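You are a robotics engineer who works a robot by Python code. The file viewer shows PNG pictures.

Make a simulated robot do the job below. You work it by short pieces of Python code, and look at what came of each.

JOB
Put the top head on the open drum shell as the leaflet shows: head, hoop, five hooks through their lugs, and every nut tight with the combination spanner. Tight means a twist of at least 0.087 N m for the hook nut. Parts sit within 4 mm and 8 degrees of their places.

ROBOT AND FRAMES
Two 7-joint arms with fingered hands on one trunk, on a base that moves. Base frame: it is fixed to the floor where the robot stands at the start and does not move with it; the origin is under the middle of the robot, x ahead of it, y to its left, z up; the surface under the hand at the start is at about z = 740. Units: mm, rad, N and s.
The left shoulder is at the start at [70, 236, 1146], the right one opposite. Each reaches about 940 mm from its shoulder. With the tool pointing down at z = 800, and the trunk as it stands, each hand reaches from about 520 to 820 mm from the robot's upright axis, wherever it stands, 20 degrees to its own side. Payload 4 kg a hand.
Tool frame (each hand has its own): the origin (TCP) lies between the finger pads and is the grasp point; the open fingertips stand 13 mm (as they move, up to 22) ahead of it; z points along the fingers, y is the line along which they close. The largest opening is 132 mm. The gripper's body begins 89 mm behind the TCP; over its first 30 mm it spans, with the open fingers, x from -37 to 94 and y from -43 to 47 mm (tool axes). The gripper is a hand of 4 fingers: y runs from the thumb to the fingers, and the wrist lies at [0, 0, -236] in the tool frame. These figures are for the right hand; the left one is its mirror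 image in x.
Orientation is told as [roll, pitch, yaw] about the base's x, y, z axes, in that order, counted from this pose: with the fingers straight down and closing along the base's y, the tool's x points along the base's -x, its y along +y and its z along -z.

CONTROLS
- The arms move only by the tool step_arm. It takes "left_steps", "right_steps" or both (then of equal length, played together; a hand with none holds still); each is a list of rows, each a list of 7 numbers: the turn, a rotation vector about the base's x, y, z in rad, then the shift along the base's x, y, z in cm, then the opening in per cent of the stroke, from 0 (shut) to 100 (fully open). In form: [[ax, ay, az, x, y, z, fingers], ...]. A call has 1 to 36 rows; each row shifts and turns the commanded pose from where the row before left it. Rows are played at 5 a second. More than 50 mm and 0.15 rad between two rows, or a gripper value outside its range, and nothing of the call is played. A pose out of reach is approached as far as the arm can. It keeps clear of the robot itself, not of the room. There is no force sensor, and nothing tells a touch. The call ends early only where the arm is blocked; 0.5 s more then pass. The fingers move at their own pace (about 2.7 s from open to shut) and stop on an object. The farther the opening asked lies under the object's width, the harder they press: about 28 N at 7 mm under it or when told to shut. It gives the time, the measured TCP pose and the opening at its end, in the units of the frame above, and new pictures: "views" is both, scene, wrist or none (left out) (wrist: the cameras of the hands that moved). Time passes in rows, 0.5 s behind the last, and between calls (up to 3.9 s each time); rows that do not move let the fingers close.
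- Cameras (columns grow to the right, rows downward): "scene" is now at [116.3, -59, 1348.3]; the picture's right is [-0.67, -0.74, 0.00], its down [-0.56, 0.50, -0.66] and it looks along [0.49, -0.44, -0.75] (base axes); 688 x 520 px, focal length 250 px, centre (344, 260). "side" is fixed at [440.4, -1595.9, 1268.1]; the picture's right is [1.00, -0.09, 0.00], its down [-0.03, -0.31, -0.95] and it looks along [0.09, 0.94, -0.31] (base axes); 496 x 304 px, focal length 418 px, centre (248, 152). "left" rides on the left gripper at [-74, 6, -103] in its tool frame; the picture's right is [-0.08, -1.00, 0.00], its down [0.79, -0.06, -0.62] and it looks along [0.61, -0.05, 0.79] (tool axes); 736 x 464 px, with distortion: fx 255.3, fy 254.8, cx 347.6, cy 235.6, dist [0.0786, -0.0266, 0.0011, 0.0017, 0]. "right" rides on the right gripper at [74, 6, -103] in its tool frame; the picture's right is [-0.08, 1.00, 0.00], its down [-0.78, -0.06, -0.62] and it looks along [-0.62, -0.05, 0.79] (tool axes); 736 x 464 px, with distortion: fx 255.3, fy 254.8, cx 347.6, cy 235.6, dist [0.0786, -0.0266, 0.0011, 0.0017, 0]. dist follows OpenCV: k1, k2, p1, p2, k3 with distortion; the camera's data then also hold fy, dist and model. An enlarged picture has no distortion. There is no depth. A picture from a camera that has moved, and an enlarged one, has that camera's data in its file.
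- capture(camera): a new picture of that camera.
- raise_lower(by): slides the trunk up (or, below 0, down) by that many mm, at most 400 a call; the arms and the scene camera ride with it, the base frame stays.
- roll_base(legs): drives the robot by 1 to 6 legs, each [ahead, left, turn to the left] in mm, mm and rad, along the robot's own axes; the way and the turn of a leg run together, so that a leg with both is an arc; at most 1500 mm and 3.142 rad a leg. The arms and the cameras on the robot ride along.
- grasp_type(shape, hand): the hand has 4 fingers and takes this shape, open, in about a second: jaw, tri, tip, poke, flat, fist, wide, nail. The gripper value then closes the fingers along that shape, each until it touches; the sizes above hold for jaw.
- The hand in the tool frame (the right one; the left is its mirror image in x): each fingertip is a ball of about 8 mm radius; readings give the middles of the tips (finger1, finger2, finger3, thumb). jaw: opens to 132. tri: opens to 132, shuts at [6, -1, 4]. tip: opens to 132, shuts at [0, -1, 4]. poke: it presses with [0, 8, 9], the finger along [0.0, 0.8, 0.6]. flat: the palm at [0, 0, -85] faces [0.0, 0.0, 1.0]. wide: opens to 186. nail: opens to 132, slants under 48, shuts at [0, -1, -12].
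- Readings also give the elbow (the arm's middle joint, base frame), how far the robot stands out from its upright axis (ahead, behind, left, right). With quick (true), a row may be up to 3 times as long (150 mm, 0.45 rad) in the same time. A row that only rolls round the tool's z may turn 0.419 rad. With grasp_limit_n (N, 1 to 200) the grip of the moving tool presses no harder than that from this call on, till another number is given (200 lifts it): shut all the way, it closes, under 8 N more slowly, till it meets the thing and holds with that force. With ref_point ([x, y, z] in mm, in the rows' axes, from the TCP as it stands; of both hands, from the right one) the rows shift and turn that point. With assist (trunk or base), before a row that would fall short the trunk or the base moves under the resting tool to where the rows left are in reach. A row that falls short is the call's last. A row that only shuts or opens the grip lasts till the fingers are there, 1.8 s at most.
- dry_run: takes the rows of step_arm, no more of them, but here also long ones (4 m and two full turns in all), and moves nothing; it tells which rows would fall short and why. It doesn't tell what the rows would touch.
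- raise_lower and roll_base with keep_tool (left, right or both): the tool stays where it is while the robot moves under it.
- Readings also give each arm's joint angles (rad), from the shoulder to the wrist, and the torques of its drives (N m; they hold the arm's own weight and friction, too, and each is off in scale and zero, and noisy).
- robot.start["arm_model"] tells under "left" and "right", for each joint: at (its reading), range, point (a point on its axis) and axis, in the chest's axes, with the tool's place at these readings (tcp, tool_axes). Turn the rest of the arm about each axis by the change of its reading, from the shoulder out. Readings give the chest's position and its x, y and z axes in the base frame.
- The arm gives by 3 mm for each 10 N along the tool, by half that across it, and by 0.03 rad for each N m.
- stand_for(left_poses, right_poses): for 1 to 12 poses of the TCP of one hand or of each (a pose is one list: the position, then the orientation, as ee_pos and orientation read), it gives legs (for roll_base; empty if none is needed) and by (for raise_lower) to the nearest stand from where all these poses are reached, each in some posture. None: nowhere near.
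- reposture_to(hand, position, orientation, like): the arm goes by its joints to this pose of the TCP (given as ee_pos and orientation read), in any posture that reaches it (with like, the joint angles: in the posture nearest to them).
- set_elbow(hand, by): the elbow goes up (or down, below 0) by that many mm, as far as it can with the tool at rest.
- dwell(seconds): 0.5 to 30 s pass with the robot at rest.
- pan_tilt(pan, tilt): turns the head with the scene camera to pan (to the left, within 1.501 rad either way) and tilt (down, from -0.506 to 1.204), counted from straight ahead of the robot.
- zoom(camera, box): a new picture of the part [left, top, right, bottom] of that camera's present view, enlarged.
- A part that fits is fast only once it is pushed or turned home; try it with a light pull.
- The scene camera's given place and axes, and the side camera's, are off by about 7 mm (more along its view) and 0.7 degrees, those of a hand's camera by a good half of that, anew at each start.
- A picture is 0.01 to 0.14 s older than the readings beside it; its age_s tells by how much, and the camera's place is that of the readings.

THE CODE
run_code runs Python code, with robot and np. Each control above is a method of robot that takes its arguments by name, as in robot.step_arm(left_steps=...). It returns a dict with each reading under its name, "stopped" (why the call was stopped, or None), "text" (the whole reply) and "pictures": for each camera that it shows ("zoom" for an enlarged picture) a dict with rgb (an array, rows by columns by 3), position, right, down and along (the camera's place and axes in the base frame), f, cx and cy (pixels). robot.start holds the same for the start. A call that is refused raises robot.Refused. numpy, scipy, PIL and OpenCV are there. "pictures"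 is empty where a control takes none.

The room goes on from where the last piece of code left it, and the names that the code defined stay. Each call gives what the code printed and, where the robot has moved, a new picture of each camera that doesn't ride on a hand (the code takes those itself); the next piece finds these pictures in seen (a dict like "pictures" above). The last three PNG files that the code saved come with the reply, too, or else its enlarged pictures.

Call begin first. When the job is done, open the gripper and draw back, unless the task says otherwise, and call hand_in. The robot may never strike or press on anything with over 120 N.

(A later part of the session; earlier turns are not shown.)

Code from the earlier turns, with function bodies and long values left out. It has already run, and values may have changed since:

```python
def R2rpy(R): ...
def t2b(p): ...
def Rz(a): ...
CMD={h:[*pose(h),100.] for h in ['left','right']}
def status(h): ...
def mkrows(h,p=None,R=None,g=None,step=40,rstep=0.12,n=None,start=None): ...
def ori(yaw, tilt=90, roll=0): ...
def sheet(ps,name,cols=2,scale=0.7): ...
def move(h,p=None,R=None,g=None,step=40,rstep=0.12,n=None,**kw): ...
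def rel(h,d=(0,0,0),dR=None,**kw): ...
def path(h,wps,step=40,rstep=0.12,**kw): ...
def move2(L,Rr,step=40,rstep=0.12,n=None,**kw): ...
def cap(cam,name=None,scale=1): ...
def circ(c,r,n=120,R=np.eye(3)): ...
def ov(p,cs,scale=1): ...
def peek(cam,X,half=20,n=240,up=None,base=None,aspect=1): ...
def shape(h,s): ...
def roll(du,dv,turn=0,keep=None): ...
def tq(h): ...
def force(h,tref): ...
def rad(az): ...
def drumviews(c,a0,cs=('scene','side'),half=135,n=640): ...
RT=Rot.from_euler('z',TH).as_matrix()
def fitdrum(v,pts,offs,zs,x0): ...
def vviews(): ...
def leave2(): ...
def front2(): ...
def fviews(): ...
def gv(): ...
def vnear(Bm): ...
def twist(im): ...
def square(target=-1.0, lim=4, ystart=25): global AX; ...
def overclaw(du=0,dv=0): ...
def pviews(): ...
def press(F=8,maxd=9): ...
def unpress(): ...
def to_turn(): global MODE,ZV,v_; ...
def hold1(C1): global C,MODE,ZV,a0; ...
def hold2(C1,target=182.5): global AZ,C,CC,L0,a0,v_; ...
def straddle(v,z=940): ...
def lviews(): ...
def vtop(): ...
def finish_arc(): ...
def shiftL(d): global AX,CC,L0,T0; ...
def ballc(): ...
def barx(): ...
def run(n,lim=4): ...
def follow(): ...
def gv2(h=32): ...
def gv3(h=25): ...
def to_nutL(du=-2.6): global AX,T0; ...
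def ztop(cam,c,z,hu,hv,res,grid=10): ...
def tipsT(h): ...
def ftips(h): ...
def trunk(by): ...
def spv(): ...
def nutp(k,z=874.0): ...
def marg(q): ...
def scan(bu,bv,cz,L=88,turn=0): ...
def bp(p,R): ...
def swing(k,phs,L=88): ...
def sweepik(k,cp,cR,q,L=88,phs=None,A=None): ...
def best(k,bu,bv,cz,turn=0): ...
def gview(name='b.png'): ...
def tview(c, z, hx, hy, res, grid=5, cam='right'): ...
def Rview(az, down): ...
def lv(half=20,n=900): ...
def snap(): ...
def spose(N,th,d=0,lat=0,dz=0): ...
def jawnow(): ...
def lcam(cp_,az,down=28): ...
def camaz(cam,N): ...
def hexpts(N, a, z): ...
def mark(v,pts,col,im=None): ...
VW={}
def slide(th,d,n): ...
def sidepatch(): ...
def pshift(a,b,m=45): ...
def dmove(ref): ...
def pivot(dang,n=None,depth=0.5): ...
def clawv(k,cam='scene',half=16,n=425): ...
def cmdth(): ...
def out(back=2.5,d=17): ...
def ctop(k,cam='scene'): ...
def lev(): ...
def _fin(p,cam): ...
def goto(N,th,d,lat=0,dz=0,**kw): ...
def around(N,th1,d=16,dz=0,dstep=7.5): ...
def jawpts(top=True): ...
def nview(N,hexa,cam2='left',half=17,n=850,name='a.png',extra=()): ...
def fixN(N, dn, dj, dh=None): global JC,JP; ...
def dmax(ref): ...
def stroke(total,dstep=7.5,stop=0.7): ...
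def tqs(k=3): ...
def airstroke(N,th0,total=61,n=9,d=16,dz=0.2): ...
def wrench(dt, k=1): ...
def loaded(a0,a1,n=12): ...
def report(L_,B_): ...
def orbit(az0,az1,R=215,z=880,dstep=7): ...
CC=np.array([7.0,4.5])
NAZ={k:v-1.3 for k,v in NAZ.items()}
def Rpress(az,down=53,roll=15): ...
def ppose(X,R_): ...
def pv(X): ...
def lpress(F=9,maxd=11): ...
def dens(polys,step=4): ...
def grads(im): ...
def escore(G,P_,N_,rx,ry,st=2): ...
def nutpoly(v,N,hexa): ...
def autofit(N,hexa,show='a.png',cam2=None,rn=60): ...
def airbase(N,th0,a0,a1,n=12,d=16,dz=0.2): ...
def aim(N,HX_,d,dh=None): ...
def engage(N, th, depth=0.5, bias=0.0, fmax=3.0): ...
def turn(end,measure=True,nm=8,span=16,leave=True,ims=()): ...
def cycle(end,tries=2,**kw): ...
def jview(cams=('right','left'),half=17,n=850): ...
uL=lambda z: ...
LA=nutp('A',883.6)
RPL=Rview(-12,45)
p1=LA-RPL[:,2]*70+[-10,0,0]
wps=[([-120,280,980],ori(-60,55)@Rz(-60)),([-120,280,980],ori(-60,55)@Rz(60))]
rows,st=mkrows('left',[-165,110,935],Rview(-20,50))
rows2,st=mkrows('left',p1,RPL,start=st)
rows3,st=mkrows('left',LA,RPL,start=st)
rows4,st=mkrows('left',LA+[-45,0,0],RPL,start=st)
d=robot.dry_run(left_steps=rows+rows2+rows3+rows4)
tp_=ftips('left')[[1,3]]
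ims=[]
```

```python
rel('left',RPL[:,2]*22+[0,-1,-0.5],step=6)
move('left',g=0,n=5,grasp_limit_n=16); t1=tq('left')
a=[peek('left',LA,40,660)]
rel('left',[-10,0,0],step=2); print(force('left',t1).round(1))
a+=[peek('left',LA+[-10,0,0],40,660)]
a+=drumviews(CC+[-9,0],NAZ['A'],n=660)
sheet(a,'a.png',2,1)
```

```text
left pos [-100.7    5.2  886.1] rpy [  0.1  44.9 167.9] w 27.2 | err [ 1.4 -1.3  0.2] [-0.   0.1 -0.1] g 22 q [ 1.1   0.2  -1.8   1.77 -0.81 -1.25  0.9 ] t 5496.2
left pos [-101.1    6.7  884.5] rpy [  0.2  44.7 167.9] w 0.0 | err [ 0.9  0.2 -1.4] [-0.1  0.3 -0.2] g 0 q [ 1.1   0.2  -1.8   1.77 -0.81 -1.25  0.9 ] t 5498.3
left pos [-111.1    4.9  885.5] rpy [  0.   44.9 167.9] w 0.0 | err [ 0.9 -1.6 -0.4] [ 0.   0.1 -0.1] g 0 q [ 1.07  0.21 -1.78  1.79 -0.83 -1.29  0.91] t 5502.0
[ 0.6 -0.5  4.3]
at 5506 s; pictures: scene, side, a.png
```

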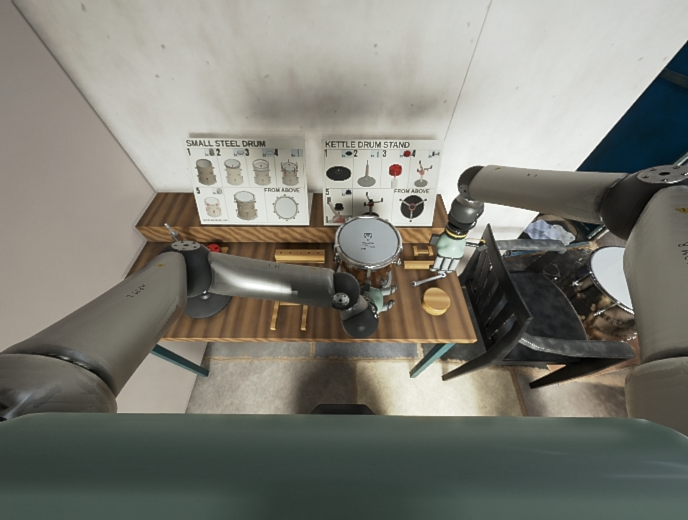

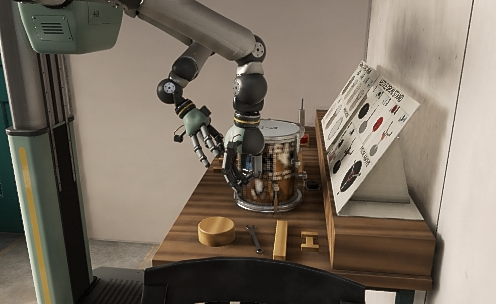

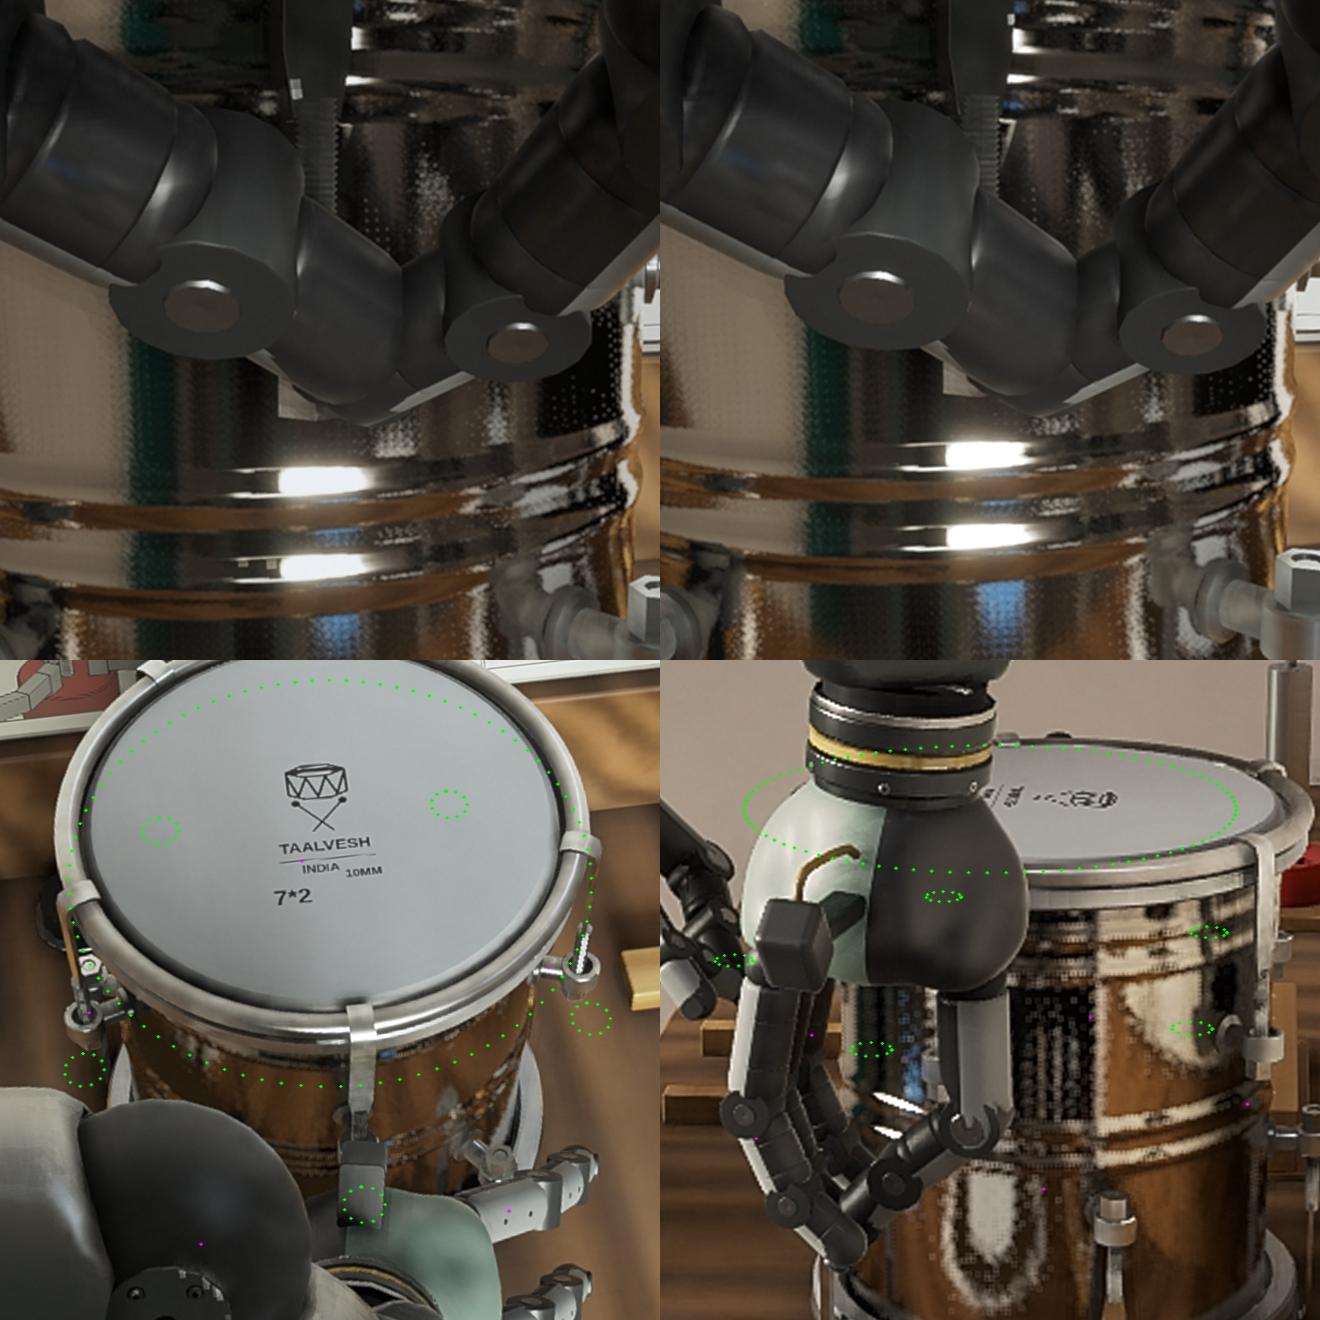

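```python
USECMD=False
status('right')
rel('left',[-50,10,30],step=20); move('left',[-170,170,940],Rview(-35,50),step=30)
move('right',[-30,-330,930],None,step=25)
v=peek('scene',[25,4,900],135,900); VW['scene']=v
sheet([v['rgb'],peek('side',[25,4,880],135,900)['rgb'],ztop('scene',(25,-230),742,90,90,0.2,10),peek('side',[25,-230,745],70,900)['rgb']],'a.png',2,1)
```

```text
right pos [ -24.5 -229.1  879.6] rpy [ 5.3  0.1 81.8] w 0.0 | err [-1.6 -1.5  0.5] [ 0.1 -0.1 -0.1] g 0 q [ 1.56  0.59 -2.11  1.22 -1.11  0.23 -0.76] t 5502.0
left pos [-162.1   15.2  916.7] rpy [  0.2  44.9 168. ] w 0.0 | err [-0.1 -1.3  0.8] [-0.1  0.2 -0.2] g 0 q [ 0.78  0.27 -1.47  1.96 -1.08 -1.52  0.84] t 5509.9
left pos [-170.1  168.7  939.7] rpy [  0.2  40.3 145.2] w 0.0 | err [-0.1 -1.3 -0.3] [-0.3 -0.2  0. ] g 0 q [ 1.46  0.88 -2.2   2.34 -0.22 -0.85  0.16] t 5513.2
right pos [ -30.5 -330.4  931.5] rpy [ 5.4  0.1 81.8] w 0.0 | err [-0.5 -0.4  1.5] [ 0.1  0.  -0.1] g 0 q [ 1.67  0.76 -2.15  1.21 -1.19  0.3  -0.96] t 5515.6
at 5522 s; pictures: scene, side, a.png
```

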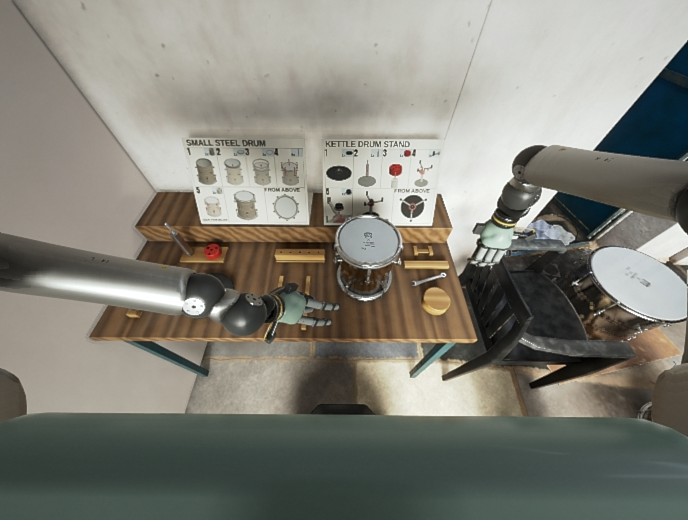

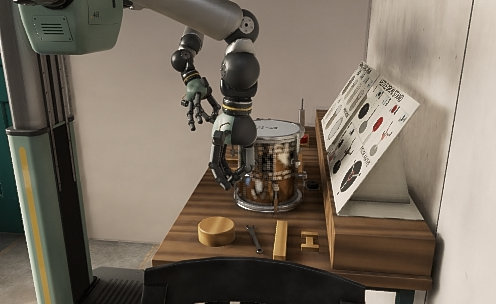

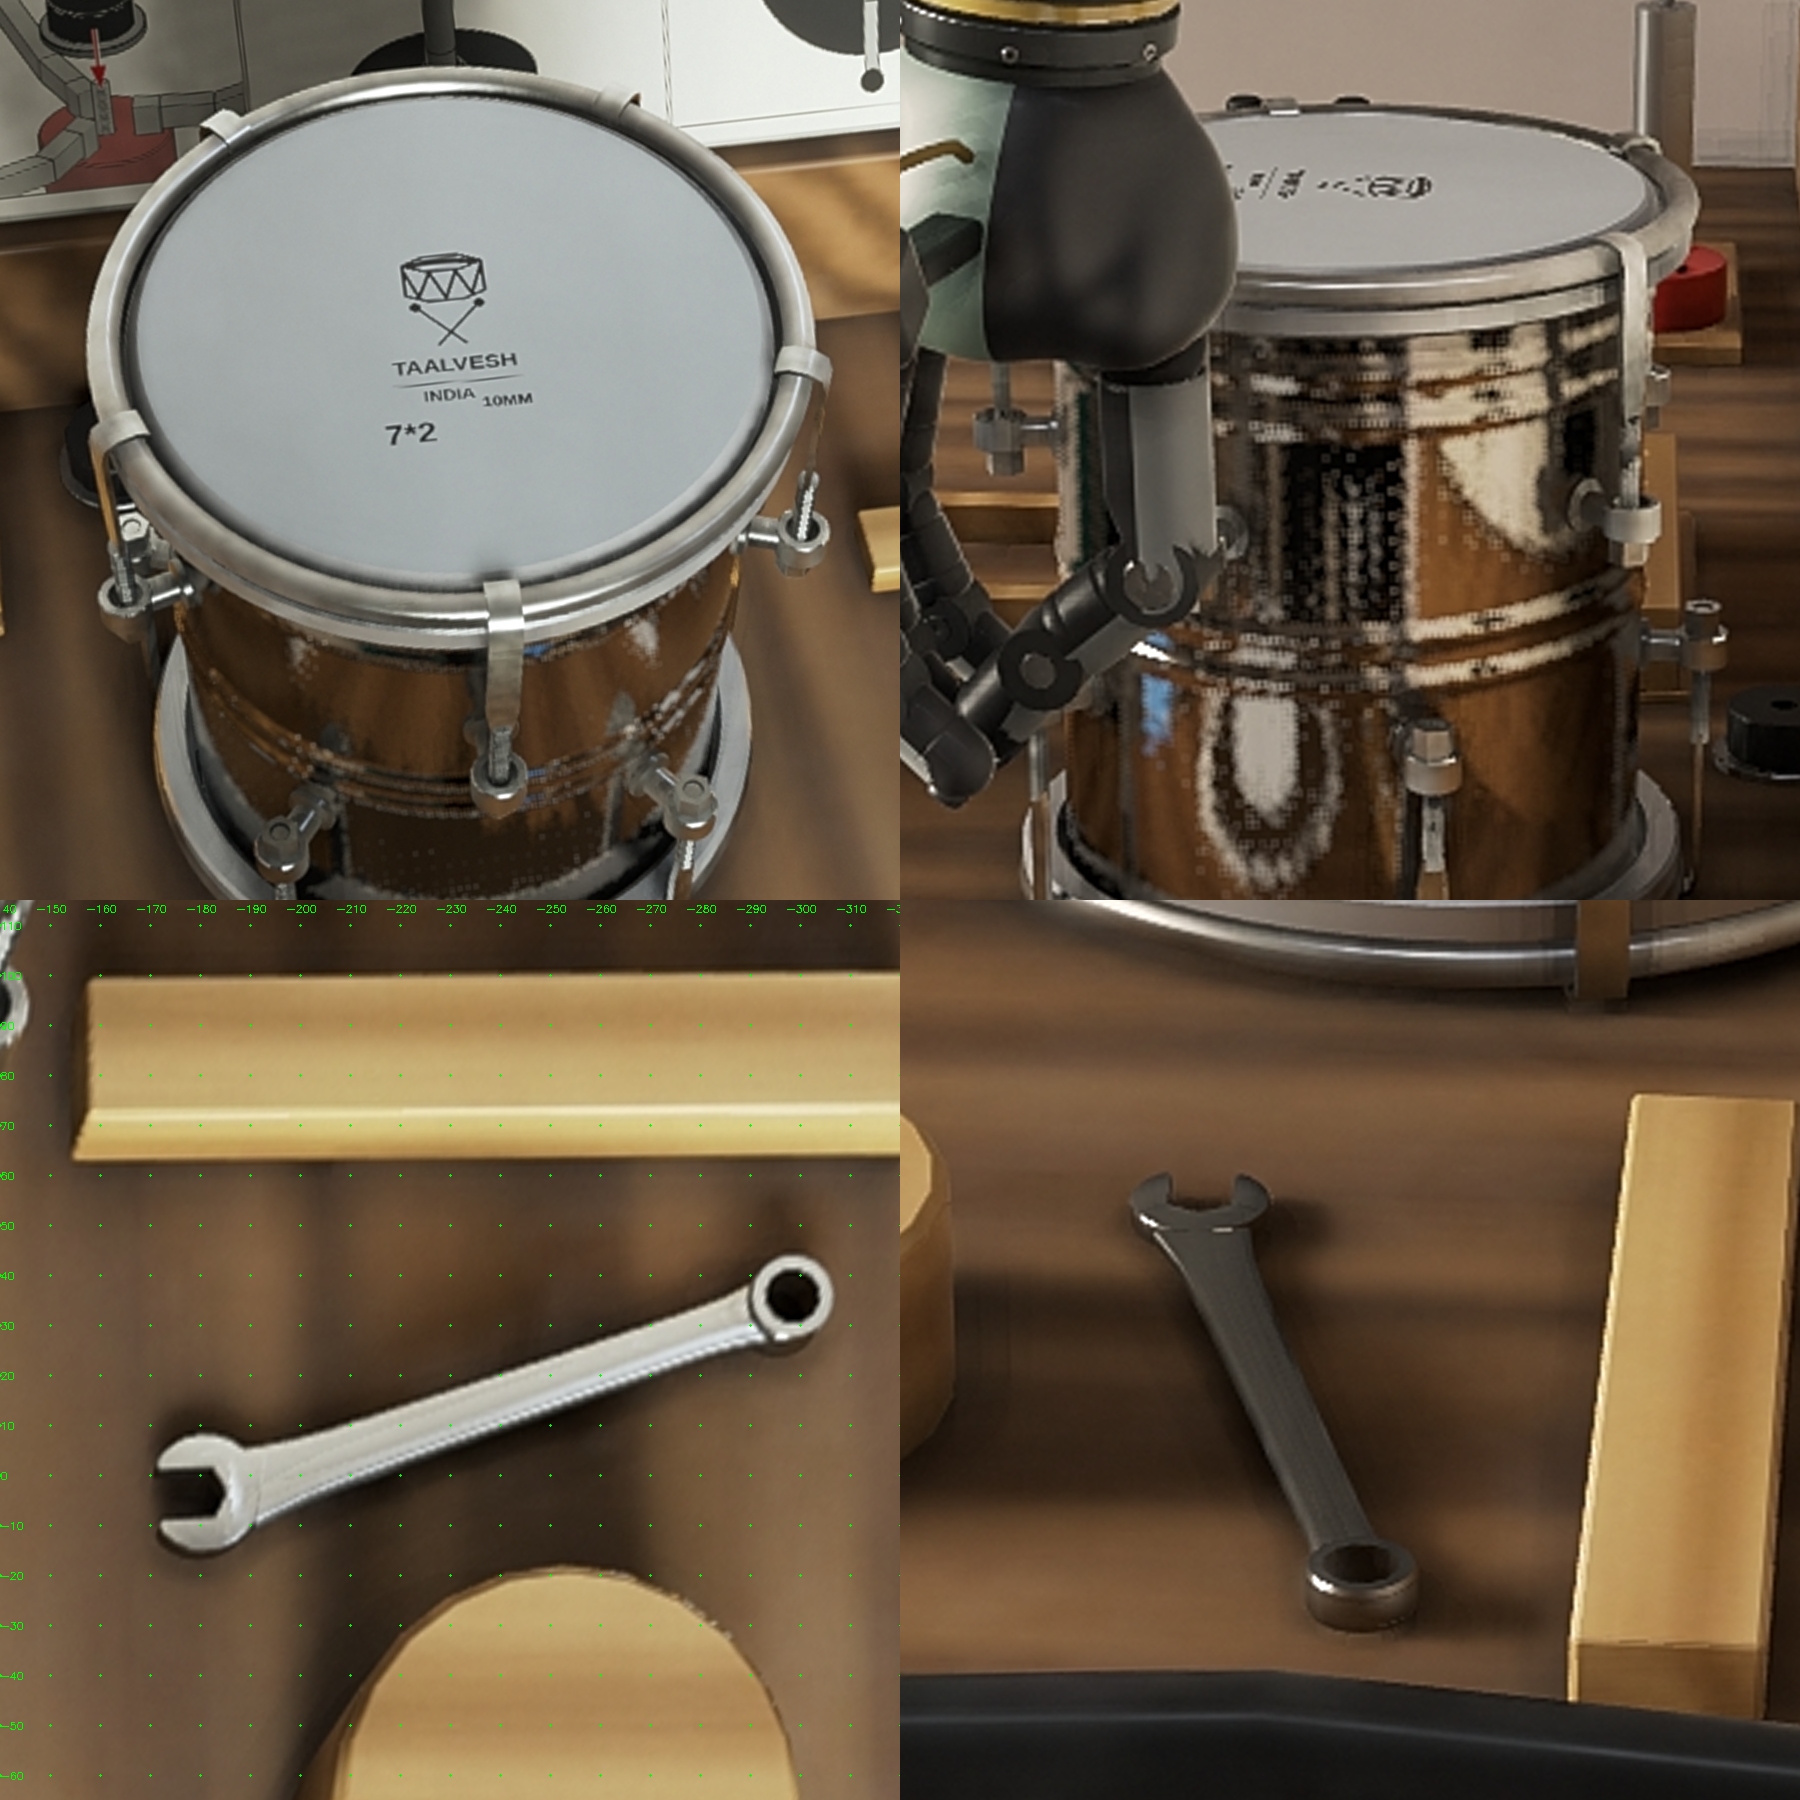

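```python
def setdrum(c,a):
    global CC,NAZ
    CC=np.array(c,float); NAZ={k:(a+72*i)%360 for i,k in enumerate('ABCDE')}; print(CC.round(1),{k:round(v,1) for k,v in NAZ.items()})
c_,a_=fitdrum(VW['scene'],[(497,775),(803,527),(122,597)],[0,72,-72],[888.6]*3,[25,4,179]); setdrum(c_,a_)
RLP=Rview(262,35); RRP=ori(98,35)
PLP=np.r_[CC,868]+rad(56)*(87.5+30); PRP=np.r_[CC,868]+rad(304)*(87.5+30)
def pl(p,R):
    return [float(x) for x in (*t2b(np.array(p,float)),*R2rpy(RT@R))]
```

```text
[ 24.1   3.6 179.1] [ 0.3 -0.5 -0.4  0.7  0.  -0.2]
[24.1  3.6] {'A': np.float64(179.1), 'B': np.float64(251.1), 'C': np.float64(323.1), 'D': np.float64(35.1), 'E': np.float64(107.1)}
at 5522 s; pictures: none, as the robot has not moved
```

```python
move('left',[-80,280,950],Rview(290,45),step=30)
shape('left','jaw'); move('left',g=0)
move('right',[-30,-270,950],ori(85,60),step=30)
roll(95,-80,keep='both')
trunk(-70)
for h,p_,R_ in (('left',PLP,RLP),('right',PRP,RRP)):
    rows,st=mkrows(h,p_-R_[:,2]*60,R_); r2,st=mkrows(h,p_,R_,start=st); r3,st=mkrows(h,p_+[-60,0,0],R_,start=st)
    print(h,robot.dry_run(**{h+'_steps':rows+r2+r3})['text'][:400])
```

```text
left pos [-80.  279.4 949.8] rpy [  0.3  45.1 110.3] w 0.0 | err [-0.  -0.6 -0.2] [-0.2  0.2  0.1] g 0 q [ 1.57  1.12 -2.15  1.84 -0.34  0.27 -0.5 ] t 5526.4
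left pos [-80.2 279.4 949.9] rpy [  0.3  45.1 110.3] w 0.0 | err [-0.2 -0.6 -0.1] [-0.2  0.2  0. ] g 0 q [ 1.57  1.12 -2.15  1.84 -0.34  0.27 -0.5 ] t 5534.1
right pos [ -30.4 -270.4  951.8] rpy [ -0.2 -30.   85.3] w 0.0 | err [-0.4 -0.4  1.8] [ 0.  -0.2  0.2] g 0 q [ 1.55  1.   -1.96  1.3  -0.93  0.56 -1.07] t 5536.4
base (array([-509.671,    1.779]), np.float64(0.2578310078088707))
left pos [-80.3 279.6 950.3] rpy [  0.3  45.1 110.2] w 0.0 | err [0. 0. 0.] [0. 0. 0.] g 0 q [ 1.57  1.46 -2.19  1.99 -0.43  0.32 -0.74] t 5539.8
right pos [ -30.  -271.2  951.3] rpy [  0.1 -29.9  85.2] w 0.0 | err [0. 0. 0.] [0. 0. 0.] g 0 q [ 1.49  1.19 -1.88  1.83 -0.86  0.27 -0.84] t 5539.8
left pos [-80.3 278.9 880. ] rpy [  0.3  45.1 110.2] w 0.0 | err [0. 0. 0.] [0. 0. 0.] g 0 q [ 1.54  1.45 -2.16  1.98 -0.43  0.32 -0.74] t 5541.9
right pos [ -31.1 -268.7  882.8] rpy [  0.1 -29.9  85.2] w 0.0 | err [0. 0. 0.] [0. 0. 0.] g 0 q [ 1.48  1.19 -1.87  1.82 -0.86  0.27 -0.84] t 5541.9
chest [-509.897   -0.836 1286.   ]
left every row is in reach
left fingertips at the last pose, as now bent (base frame): [[650.0, -347.0, 847.0], [633.0, -358.0, 864.0], [641.0, -371.0, 886.0], [645.0, -359.0, 866.0]]
right every row is in reach
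right fingertips at the last pose, as now bent (base frame): [[599.0, -557.0, 845.0], [591.0, -540.0, 863.0], [600.0, -530.0, 883.0], [600.0, -546.0, 866.0]]
at 5543 s; pictures: scene, side
```

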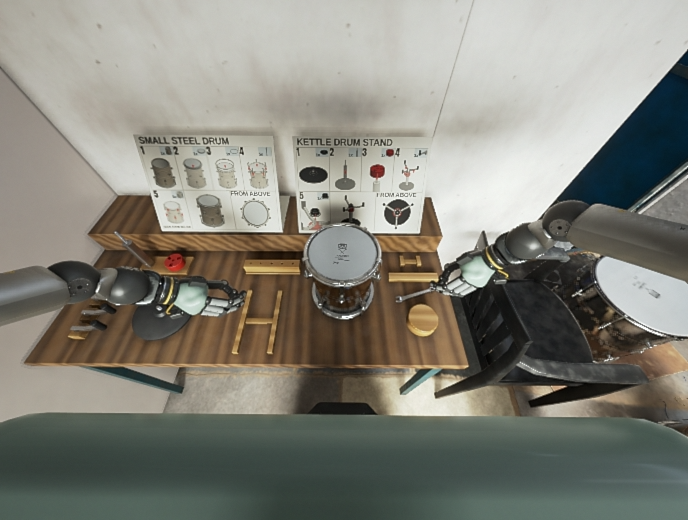

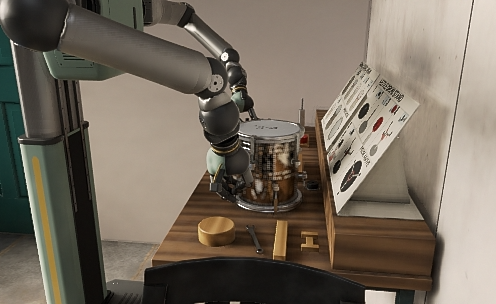

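```python
move2((PLP-RLP[:,2]*70,RLP),(PRP-RRP[:,2]*70,RRP),step=25)
move2((PLP-RLP[:,2]*8,RLP),(PRP-RRP[:,2]*8,RRP),step=12)
for h in ('left','right'):
    t_=ftips(h); print(h,[(round(float(np.hypot(*(x_[:2]-CC))),1),round(float(np.degrees(np.arctan2(*(x_[:2]-CC)[::-1])))),round(x_[2])) for x_ in t_])
sheet([peek('scene',np.r_[CC,900],200,900),peek('side',np.r_[CC,880],150,900),cap('left')['rgb'],cap('right')['rgb']],'a.png',2,1)
```

```text
left pos [ 99.3 157.8 906.7] rpy [ 0.3 55.1 82.2] w 0.0 | err [ 1.5  0.  -1.5] [-0.   0.2 -0. ] g 0 q [ 1.48  0.68 -2.06  1.12 -0.46  1.01 -0.84] t 5548.5
right pos [ 100.1 -151.5  906. ] rpy [ -0.1 -54.9  97.9] w 0.0 | err [ 2.3 -0.9 -2.2] [-0.1 -0.  -0.2] g 0 q [ 1.4   0.68 -1.85  1.1  -0.72  0.94 -1.03] t 5548.5
left pos [ 92.1 107.3 871.3] rpy [ 0.3 54.9 82.1] w 0.0 | err [ 1.4 -0.2 -1.3] [ 0.1  0.2 -0.1] g 0 q [ 1.4   0.61 -2.01  1.13 -0.42  0.91 -0.82] t 5551.7
right pos [  92.2 -103.1  872.7] rpy [ -0.1 -54.9  97.8] w 0.0 | err [ 1.5 -2.8  0.1] [-0.1 -0.  -0.3] g 0 q [ 1.31  0.62 -1.8   1.1  -0.67  0.84 -0.99] t 5551.7
left [(136.6, 57, 852), (116.6, 59, 868), (113.1, 52, 890), (124.1, 55, 870)]
right [(136.6, -59, 851), (118.0, -60, 869), (111.7, -54, 889), (126.6, -57, 873)]
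at 5556 s; pictures: scene, side, a.png
```

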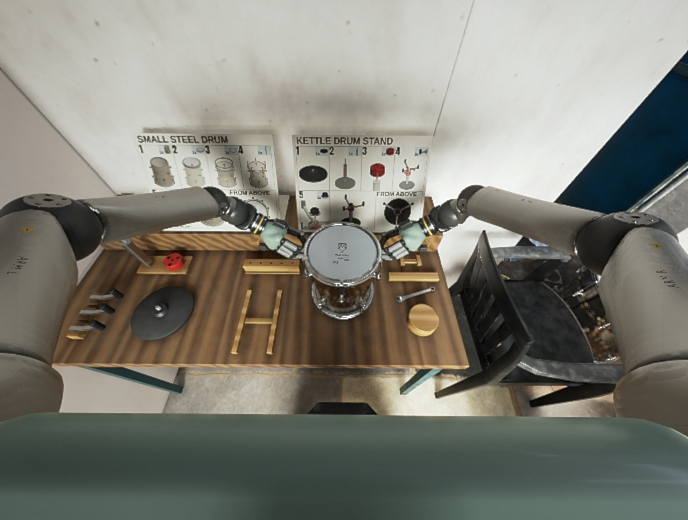

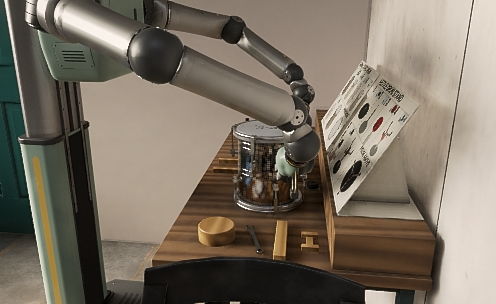

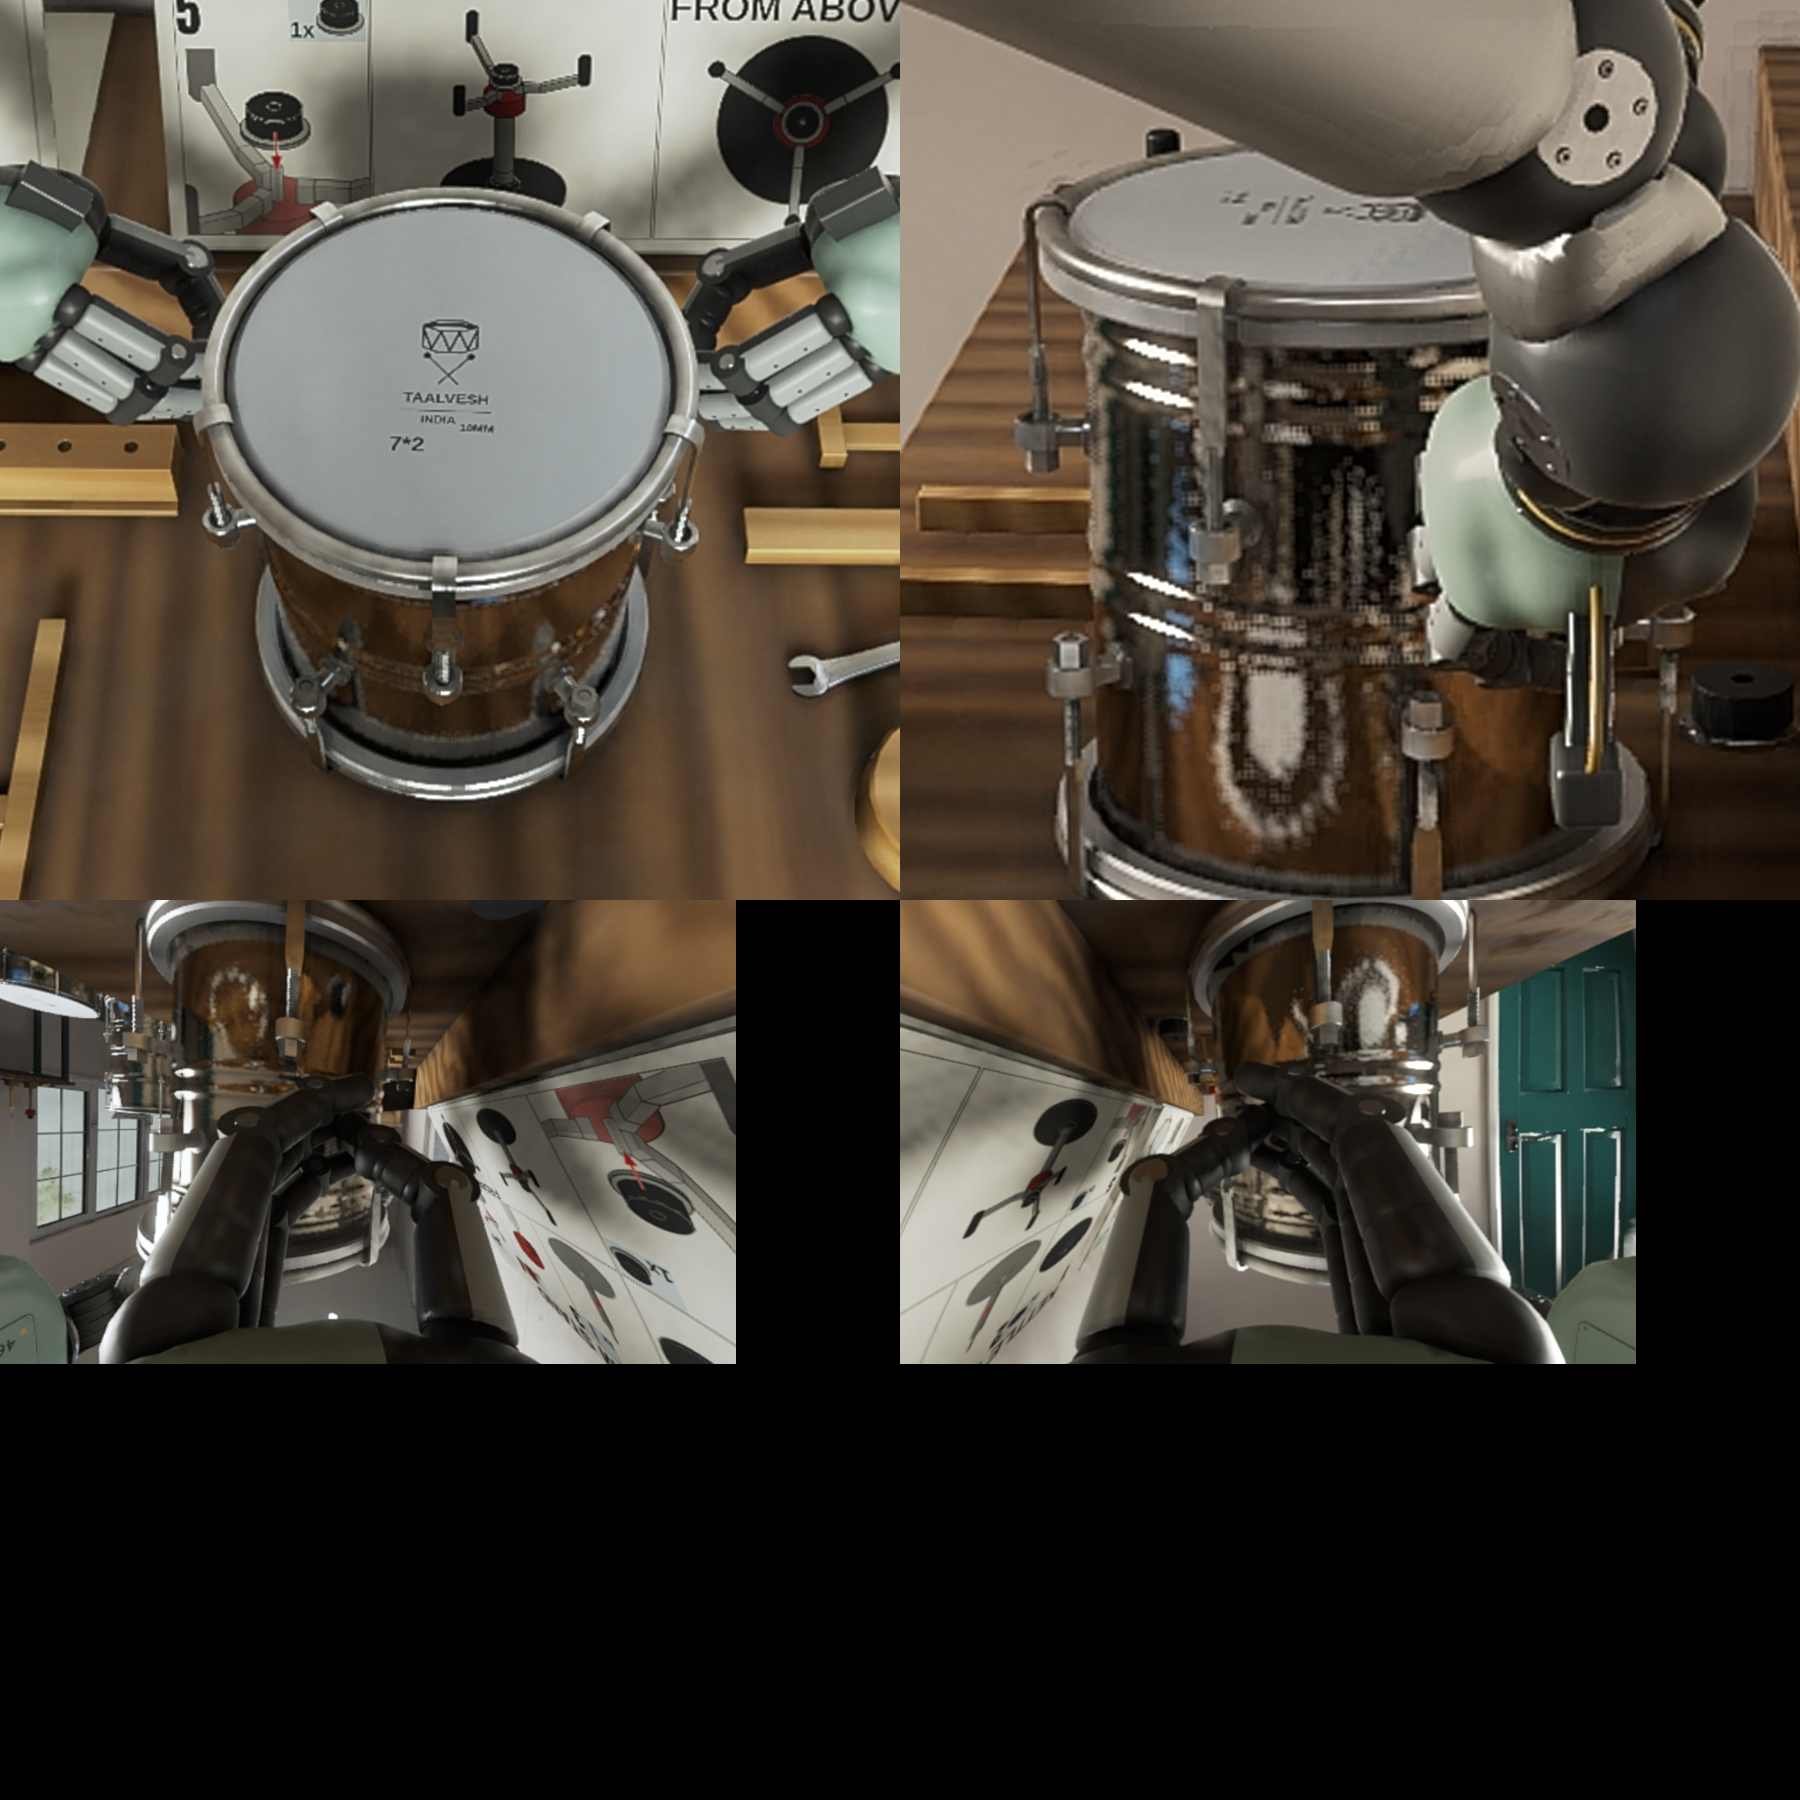

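```python
def rel2(dl,dr,**kw): return move2((CMD['left'][0]+dl,),(CMD['right'][0]+dr,),**kw)
tl,tr=tq('left'),tq('right')
rel2(-rad(53)*12,-rad(-53)*12,step=4,q=True)
rel2(np.array([-24,0,0.]),np.array([-24,0,0.]),step=2)
print(force('left',tl).round(1),force('right',tr).round(1))
sheet(drumviews(CC+[-20,0],NAZ['A'],n=800),'a.png',2,1)
```

```text
left pos [ 60.3  99.7 873.2] rpy [ 0.3 54.9 82.1] w 0.0 | err [0.8 1.8 0.6] [ 0.1  0.2 -0.1] g 0 q [ 1.4   0.69 -1.99  1.3  -0.42  0.81 -0.81] t 5563.7
right pos [ 58.9 -94.9 871.9] rpy [ -0.1 -54.9  97.7] w 0.0 | err [-0.5 -4.2 -0.7] [-0.  -0.  -0.4] g 0 q [ 1.28  0.7  -1.75  1.28 -0.65  0.74 -0.96] t 5563.7
[ 4.   5.5 -0.8] [-0.2 -5.3 -0.6]
at 5567 s; pictures: scene, side, a.png
```

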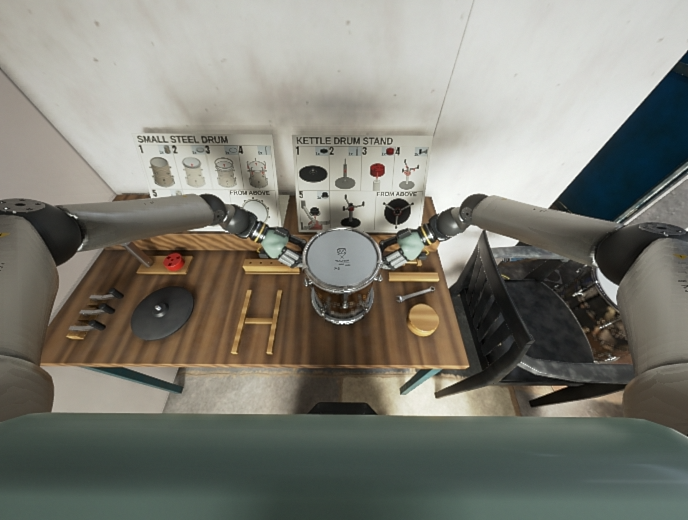

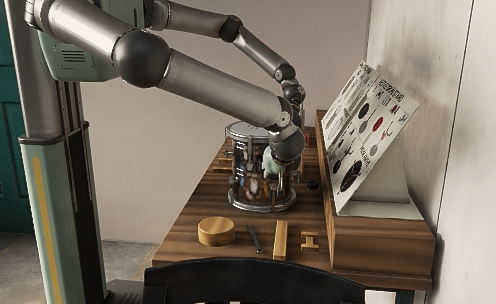

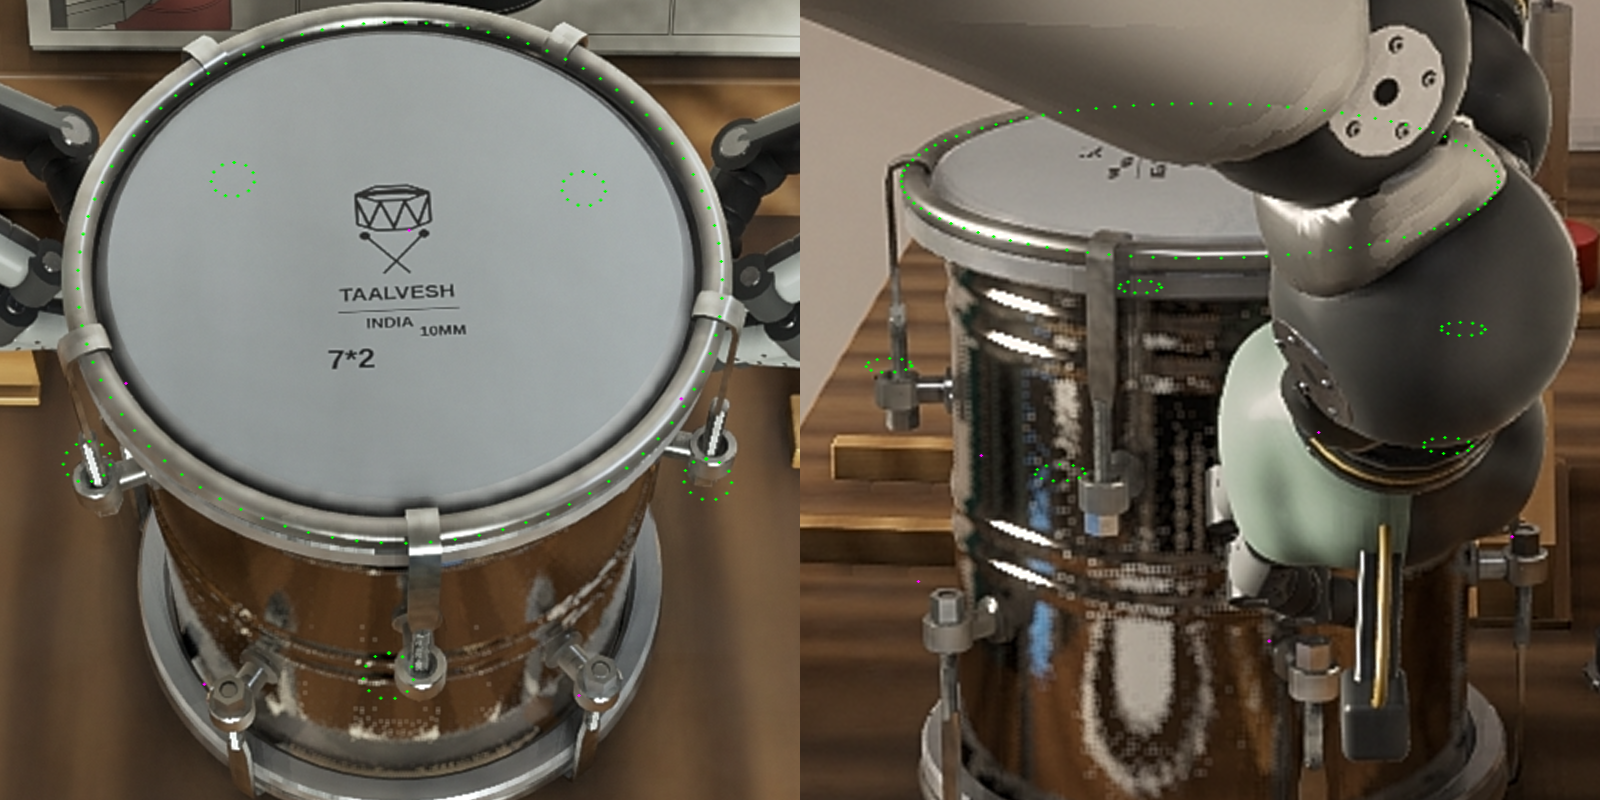

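```python
rel2(np.array([-26,0,0.]),np.array([-33,0,0.]),step=2)
print(force('left',tl).round(1),force('right',tr).round(1))
rel2(rad(65)*25,rad(-65)*25,step=8,q=True)
rel2(np.array([0,70,30.]),np.array([0,-70,30.]),step=25)
VW['scene']=peek('scene',[-22,4,900],135,900)
sheet([VW['scene'],peek('side',[-22,4,880],135,900)],'a.png',2,1)
```

```text
left pos [ 34.7 100.1 872.5] rpy [ 0.5 54.9 82.2] w 0.0 | err [ 1.2  2.2 -0.1] [ 0.1  0.3 -0.2] g 0 q [ 1.39  0.75 -1.99  1.41 -0.42  0.75 -0.81] t 5573.1
right pos [ 28.9 -96.1 870.1] rpy [ -0.2 -54.9  97.7] w 0.0 | err [ 2.5 -5.4 -2.5] [-0.  -0.1 -0.5] g 0 q [ 1.25  0.79 -1.73  1.43 -0.64  0.66 -0.94] t 5573.1
[-0.2 10.5  1. ] [ 0.2 -9.1  0.3]
left pos [ 45.9 190.2 902.6] rpy [ 0.2 55.  82.1] w 0.0 | err [ 1.9 -0.4  0. ] [ 0.   0.1 -0.1] g 0 q [ 1.52  0.86 -2.1   1.36 -0.46  0.93 -0.88] t 5577.6
right pos [  37.2 -185.9  901.4] rpy [ -0.2 -55.2  97.9] w 0.0 | err [ 0.2 -2.5 -1.2] [ 0.2 -0.1 -0.2] g 0 q [ 1.35  0.9  -1.79  1.36 -0.75  0.84 -1.06] t 5577.6
at 5581 s; pictures: scene, side, a.png
```

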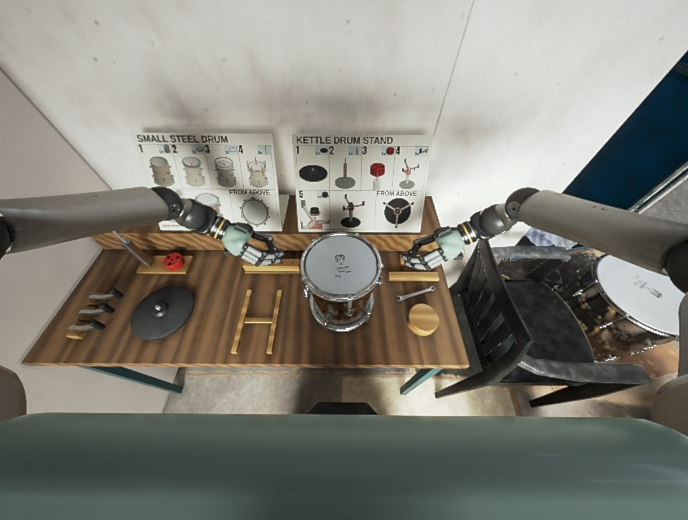

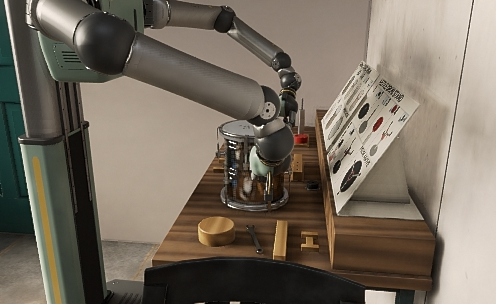

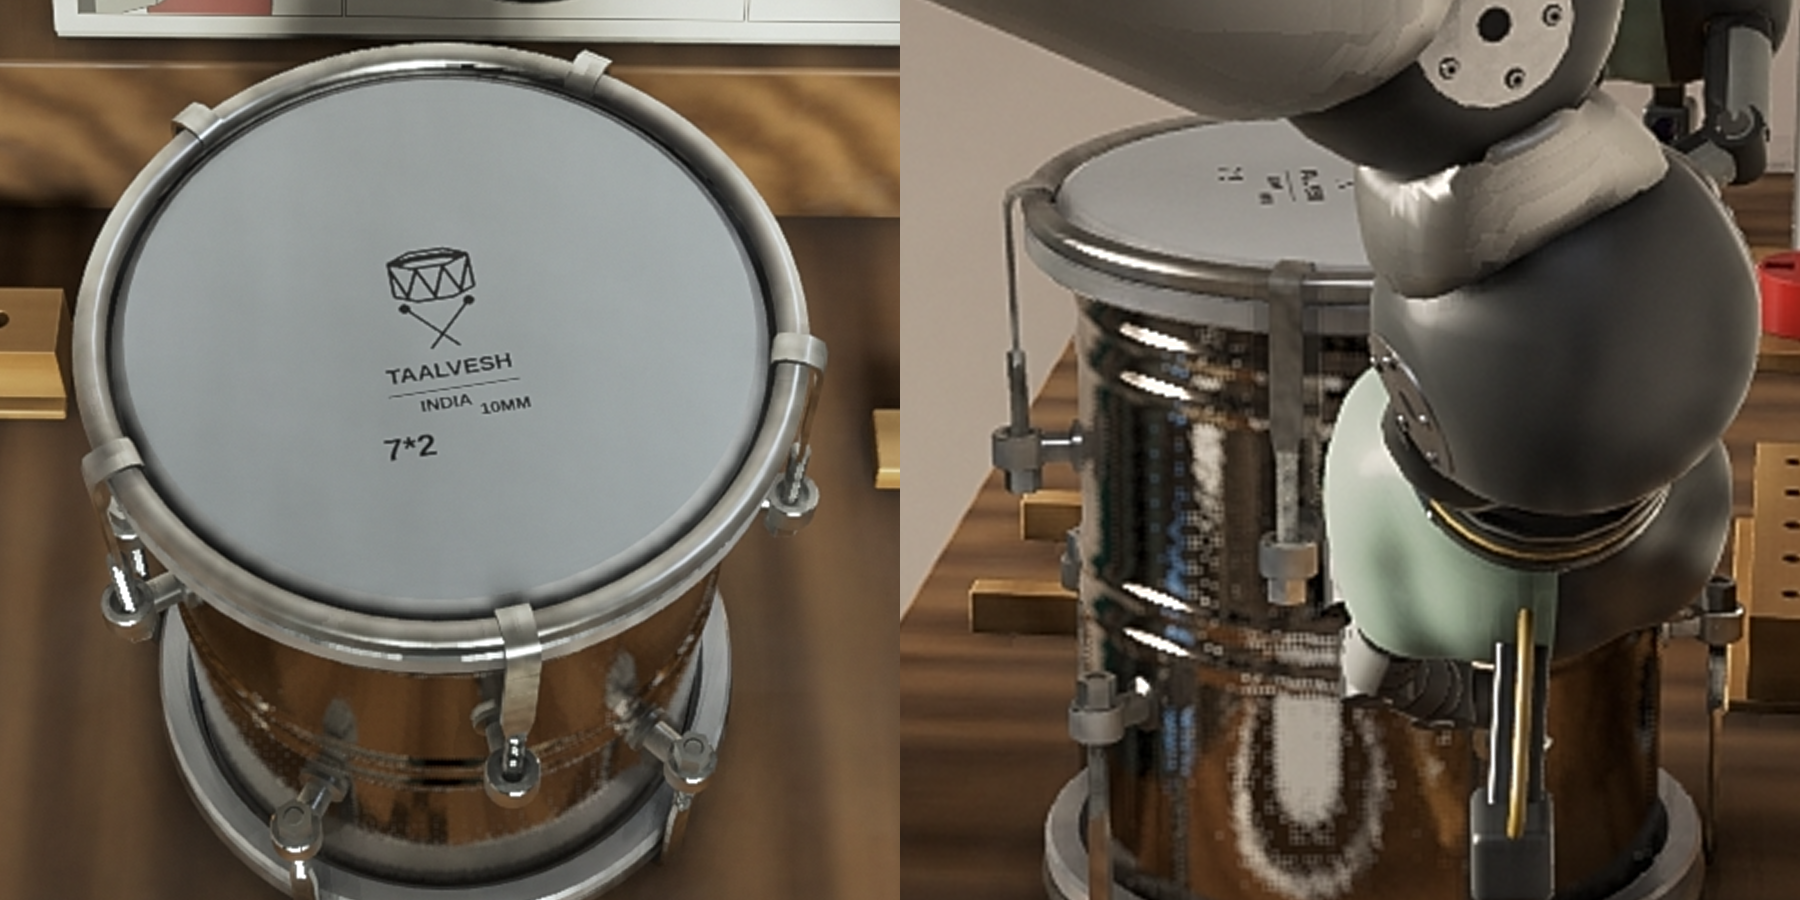

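```python
c_,a_=fitdrum(VW['scene'],[(513,772),(792,495),(128,598)],[0,72,-72],[888.6]*3,[-22,4,189]); setdrum(c_,a_)
move('left',[0,290,950],Rview(280,45),step=30)
SP=np.array([20.2,-251.3,0])
move('right',[25,-240,900],ori(108),None,step=25)
move('right',SP+[0,0,800],ori(108),13,step=20)
t1=ztop('right',(18,-240),742,70,85,0.19,10); sheet([t1,peek('side',SP+[0,0,770],70,736)],'a.png',2,1); print(ftips('right').round(1))
```

```text
[-16.6   5.3 191.3] [ 0.5  0.3 -0.1 -0.7 -0.4  0.4]
[-16.6   5.3] {'A': np.float64(191.3), 'B': np.float64(263.3), 'C': np.float64(335.3), 'D': np.float64(47.3), 'E': np.float64(119.3)}
left pos [  2.1 291.  950.2] rpy [ -0.1  45.  100. ] w 0.0 | err [2.1 1.  0.2] [-0.  -0.1  0. ] g 0 q [ 1.74  1.27 -2.1   1.74 -0.68  0.6  -0.78] t 5584.7
right pos [  26.  -242.6  899. ] rpy [ -0.3  -0.1 107.9] w 0.0 | err [ 1.  -2.6 -1. ] [ 0.2 -0.3 -0.1] g 0 q [ 1.73  0.7  -2.04  1.71 -1.18  0.06 -0.88] t 5588.5
right pos [  20.3 -253.7  799.2] rpy [ -0.2  -0.2 107.7] w 16.2 | err [ 0.1 -2.4 -0.8] [ 0.2 -0.2 -0.3] g 13 q [ 1.54  0.67 -2.09  1.57 -1.03 -0.03 -0.98] t 5591.2
[[  11.2 -280.9  793.9]
 [   5.5 -258.7  793.1]
 [  -2.9 -236.2  794.7]
 [  37.4 -248.7  795.5]]
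at 5594 s; pictures: scene, side, a.png
```

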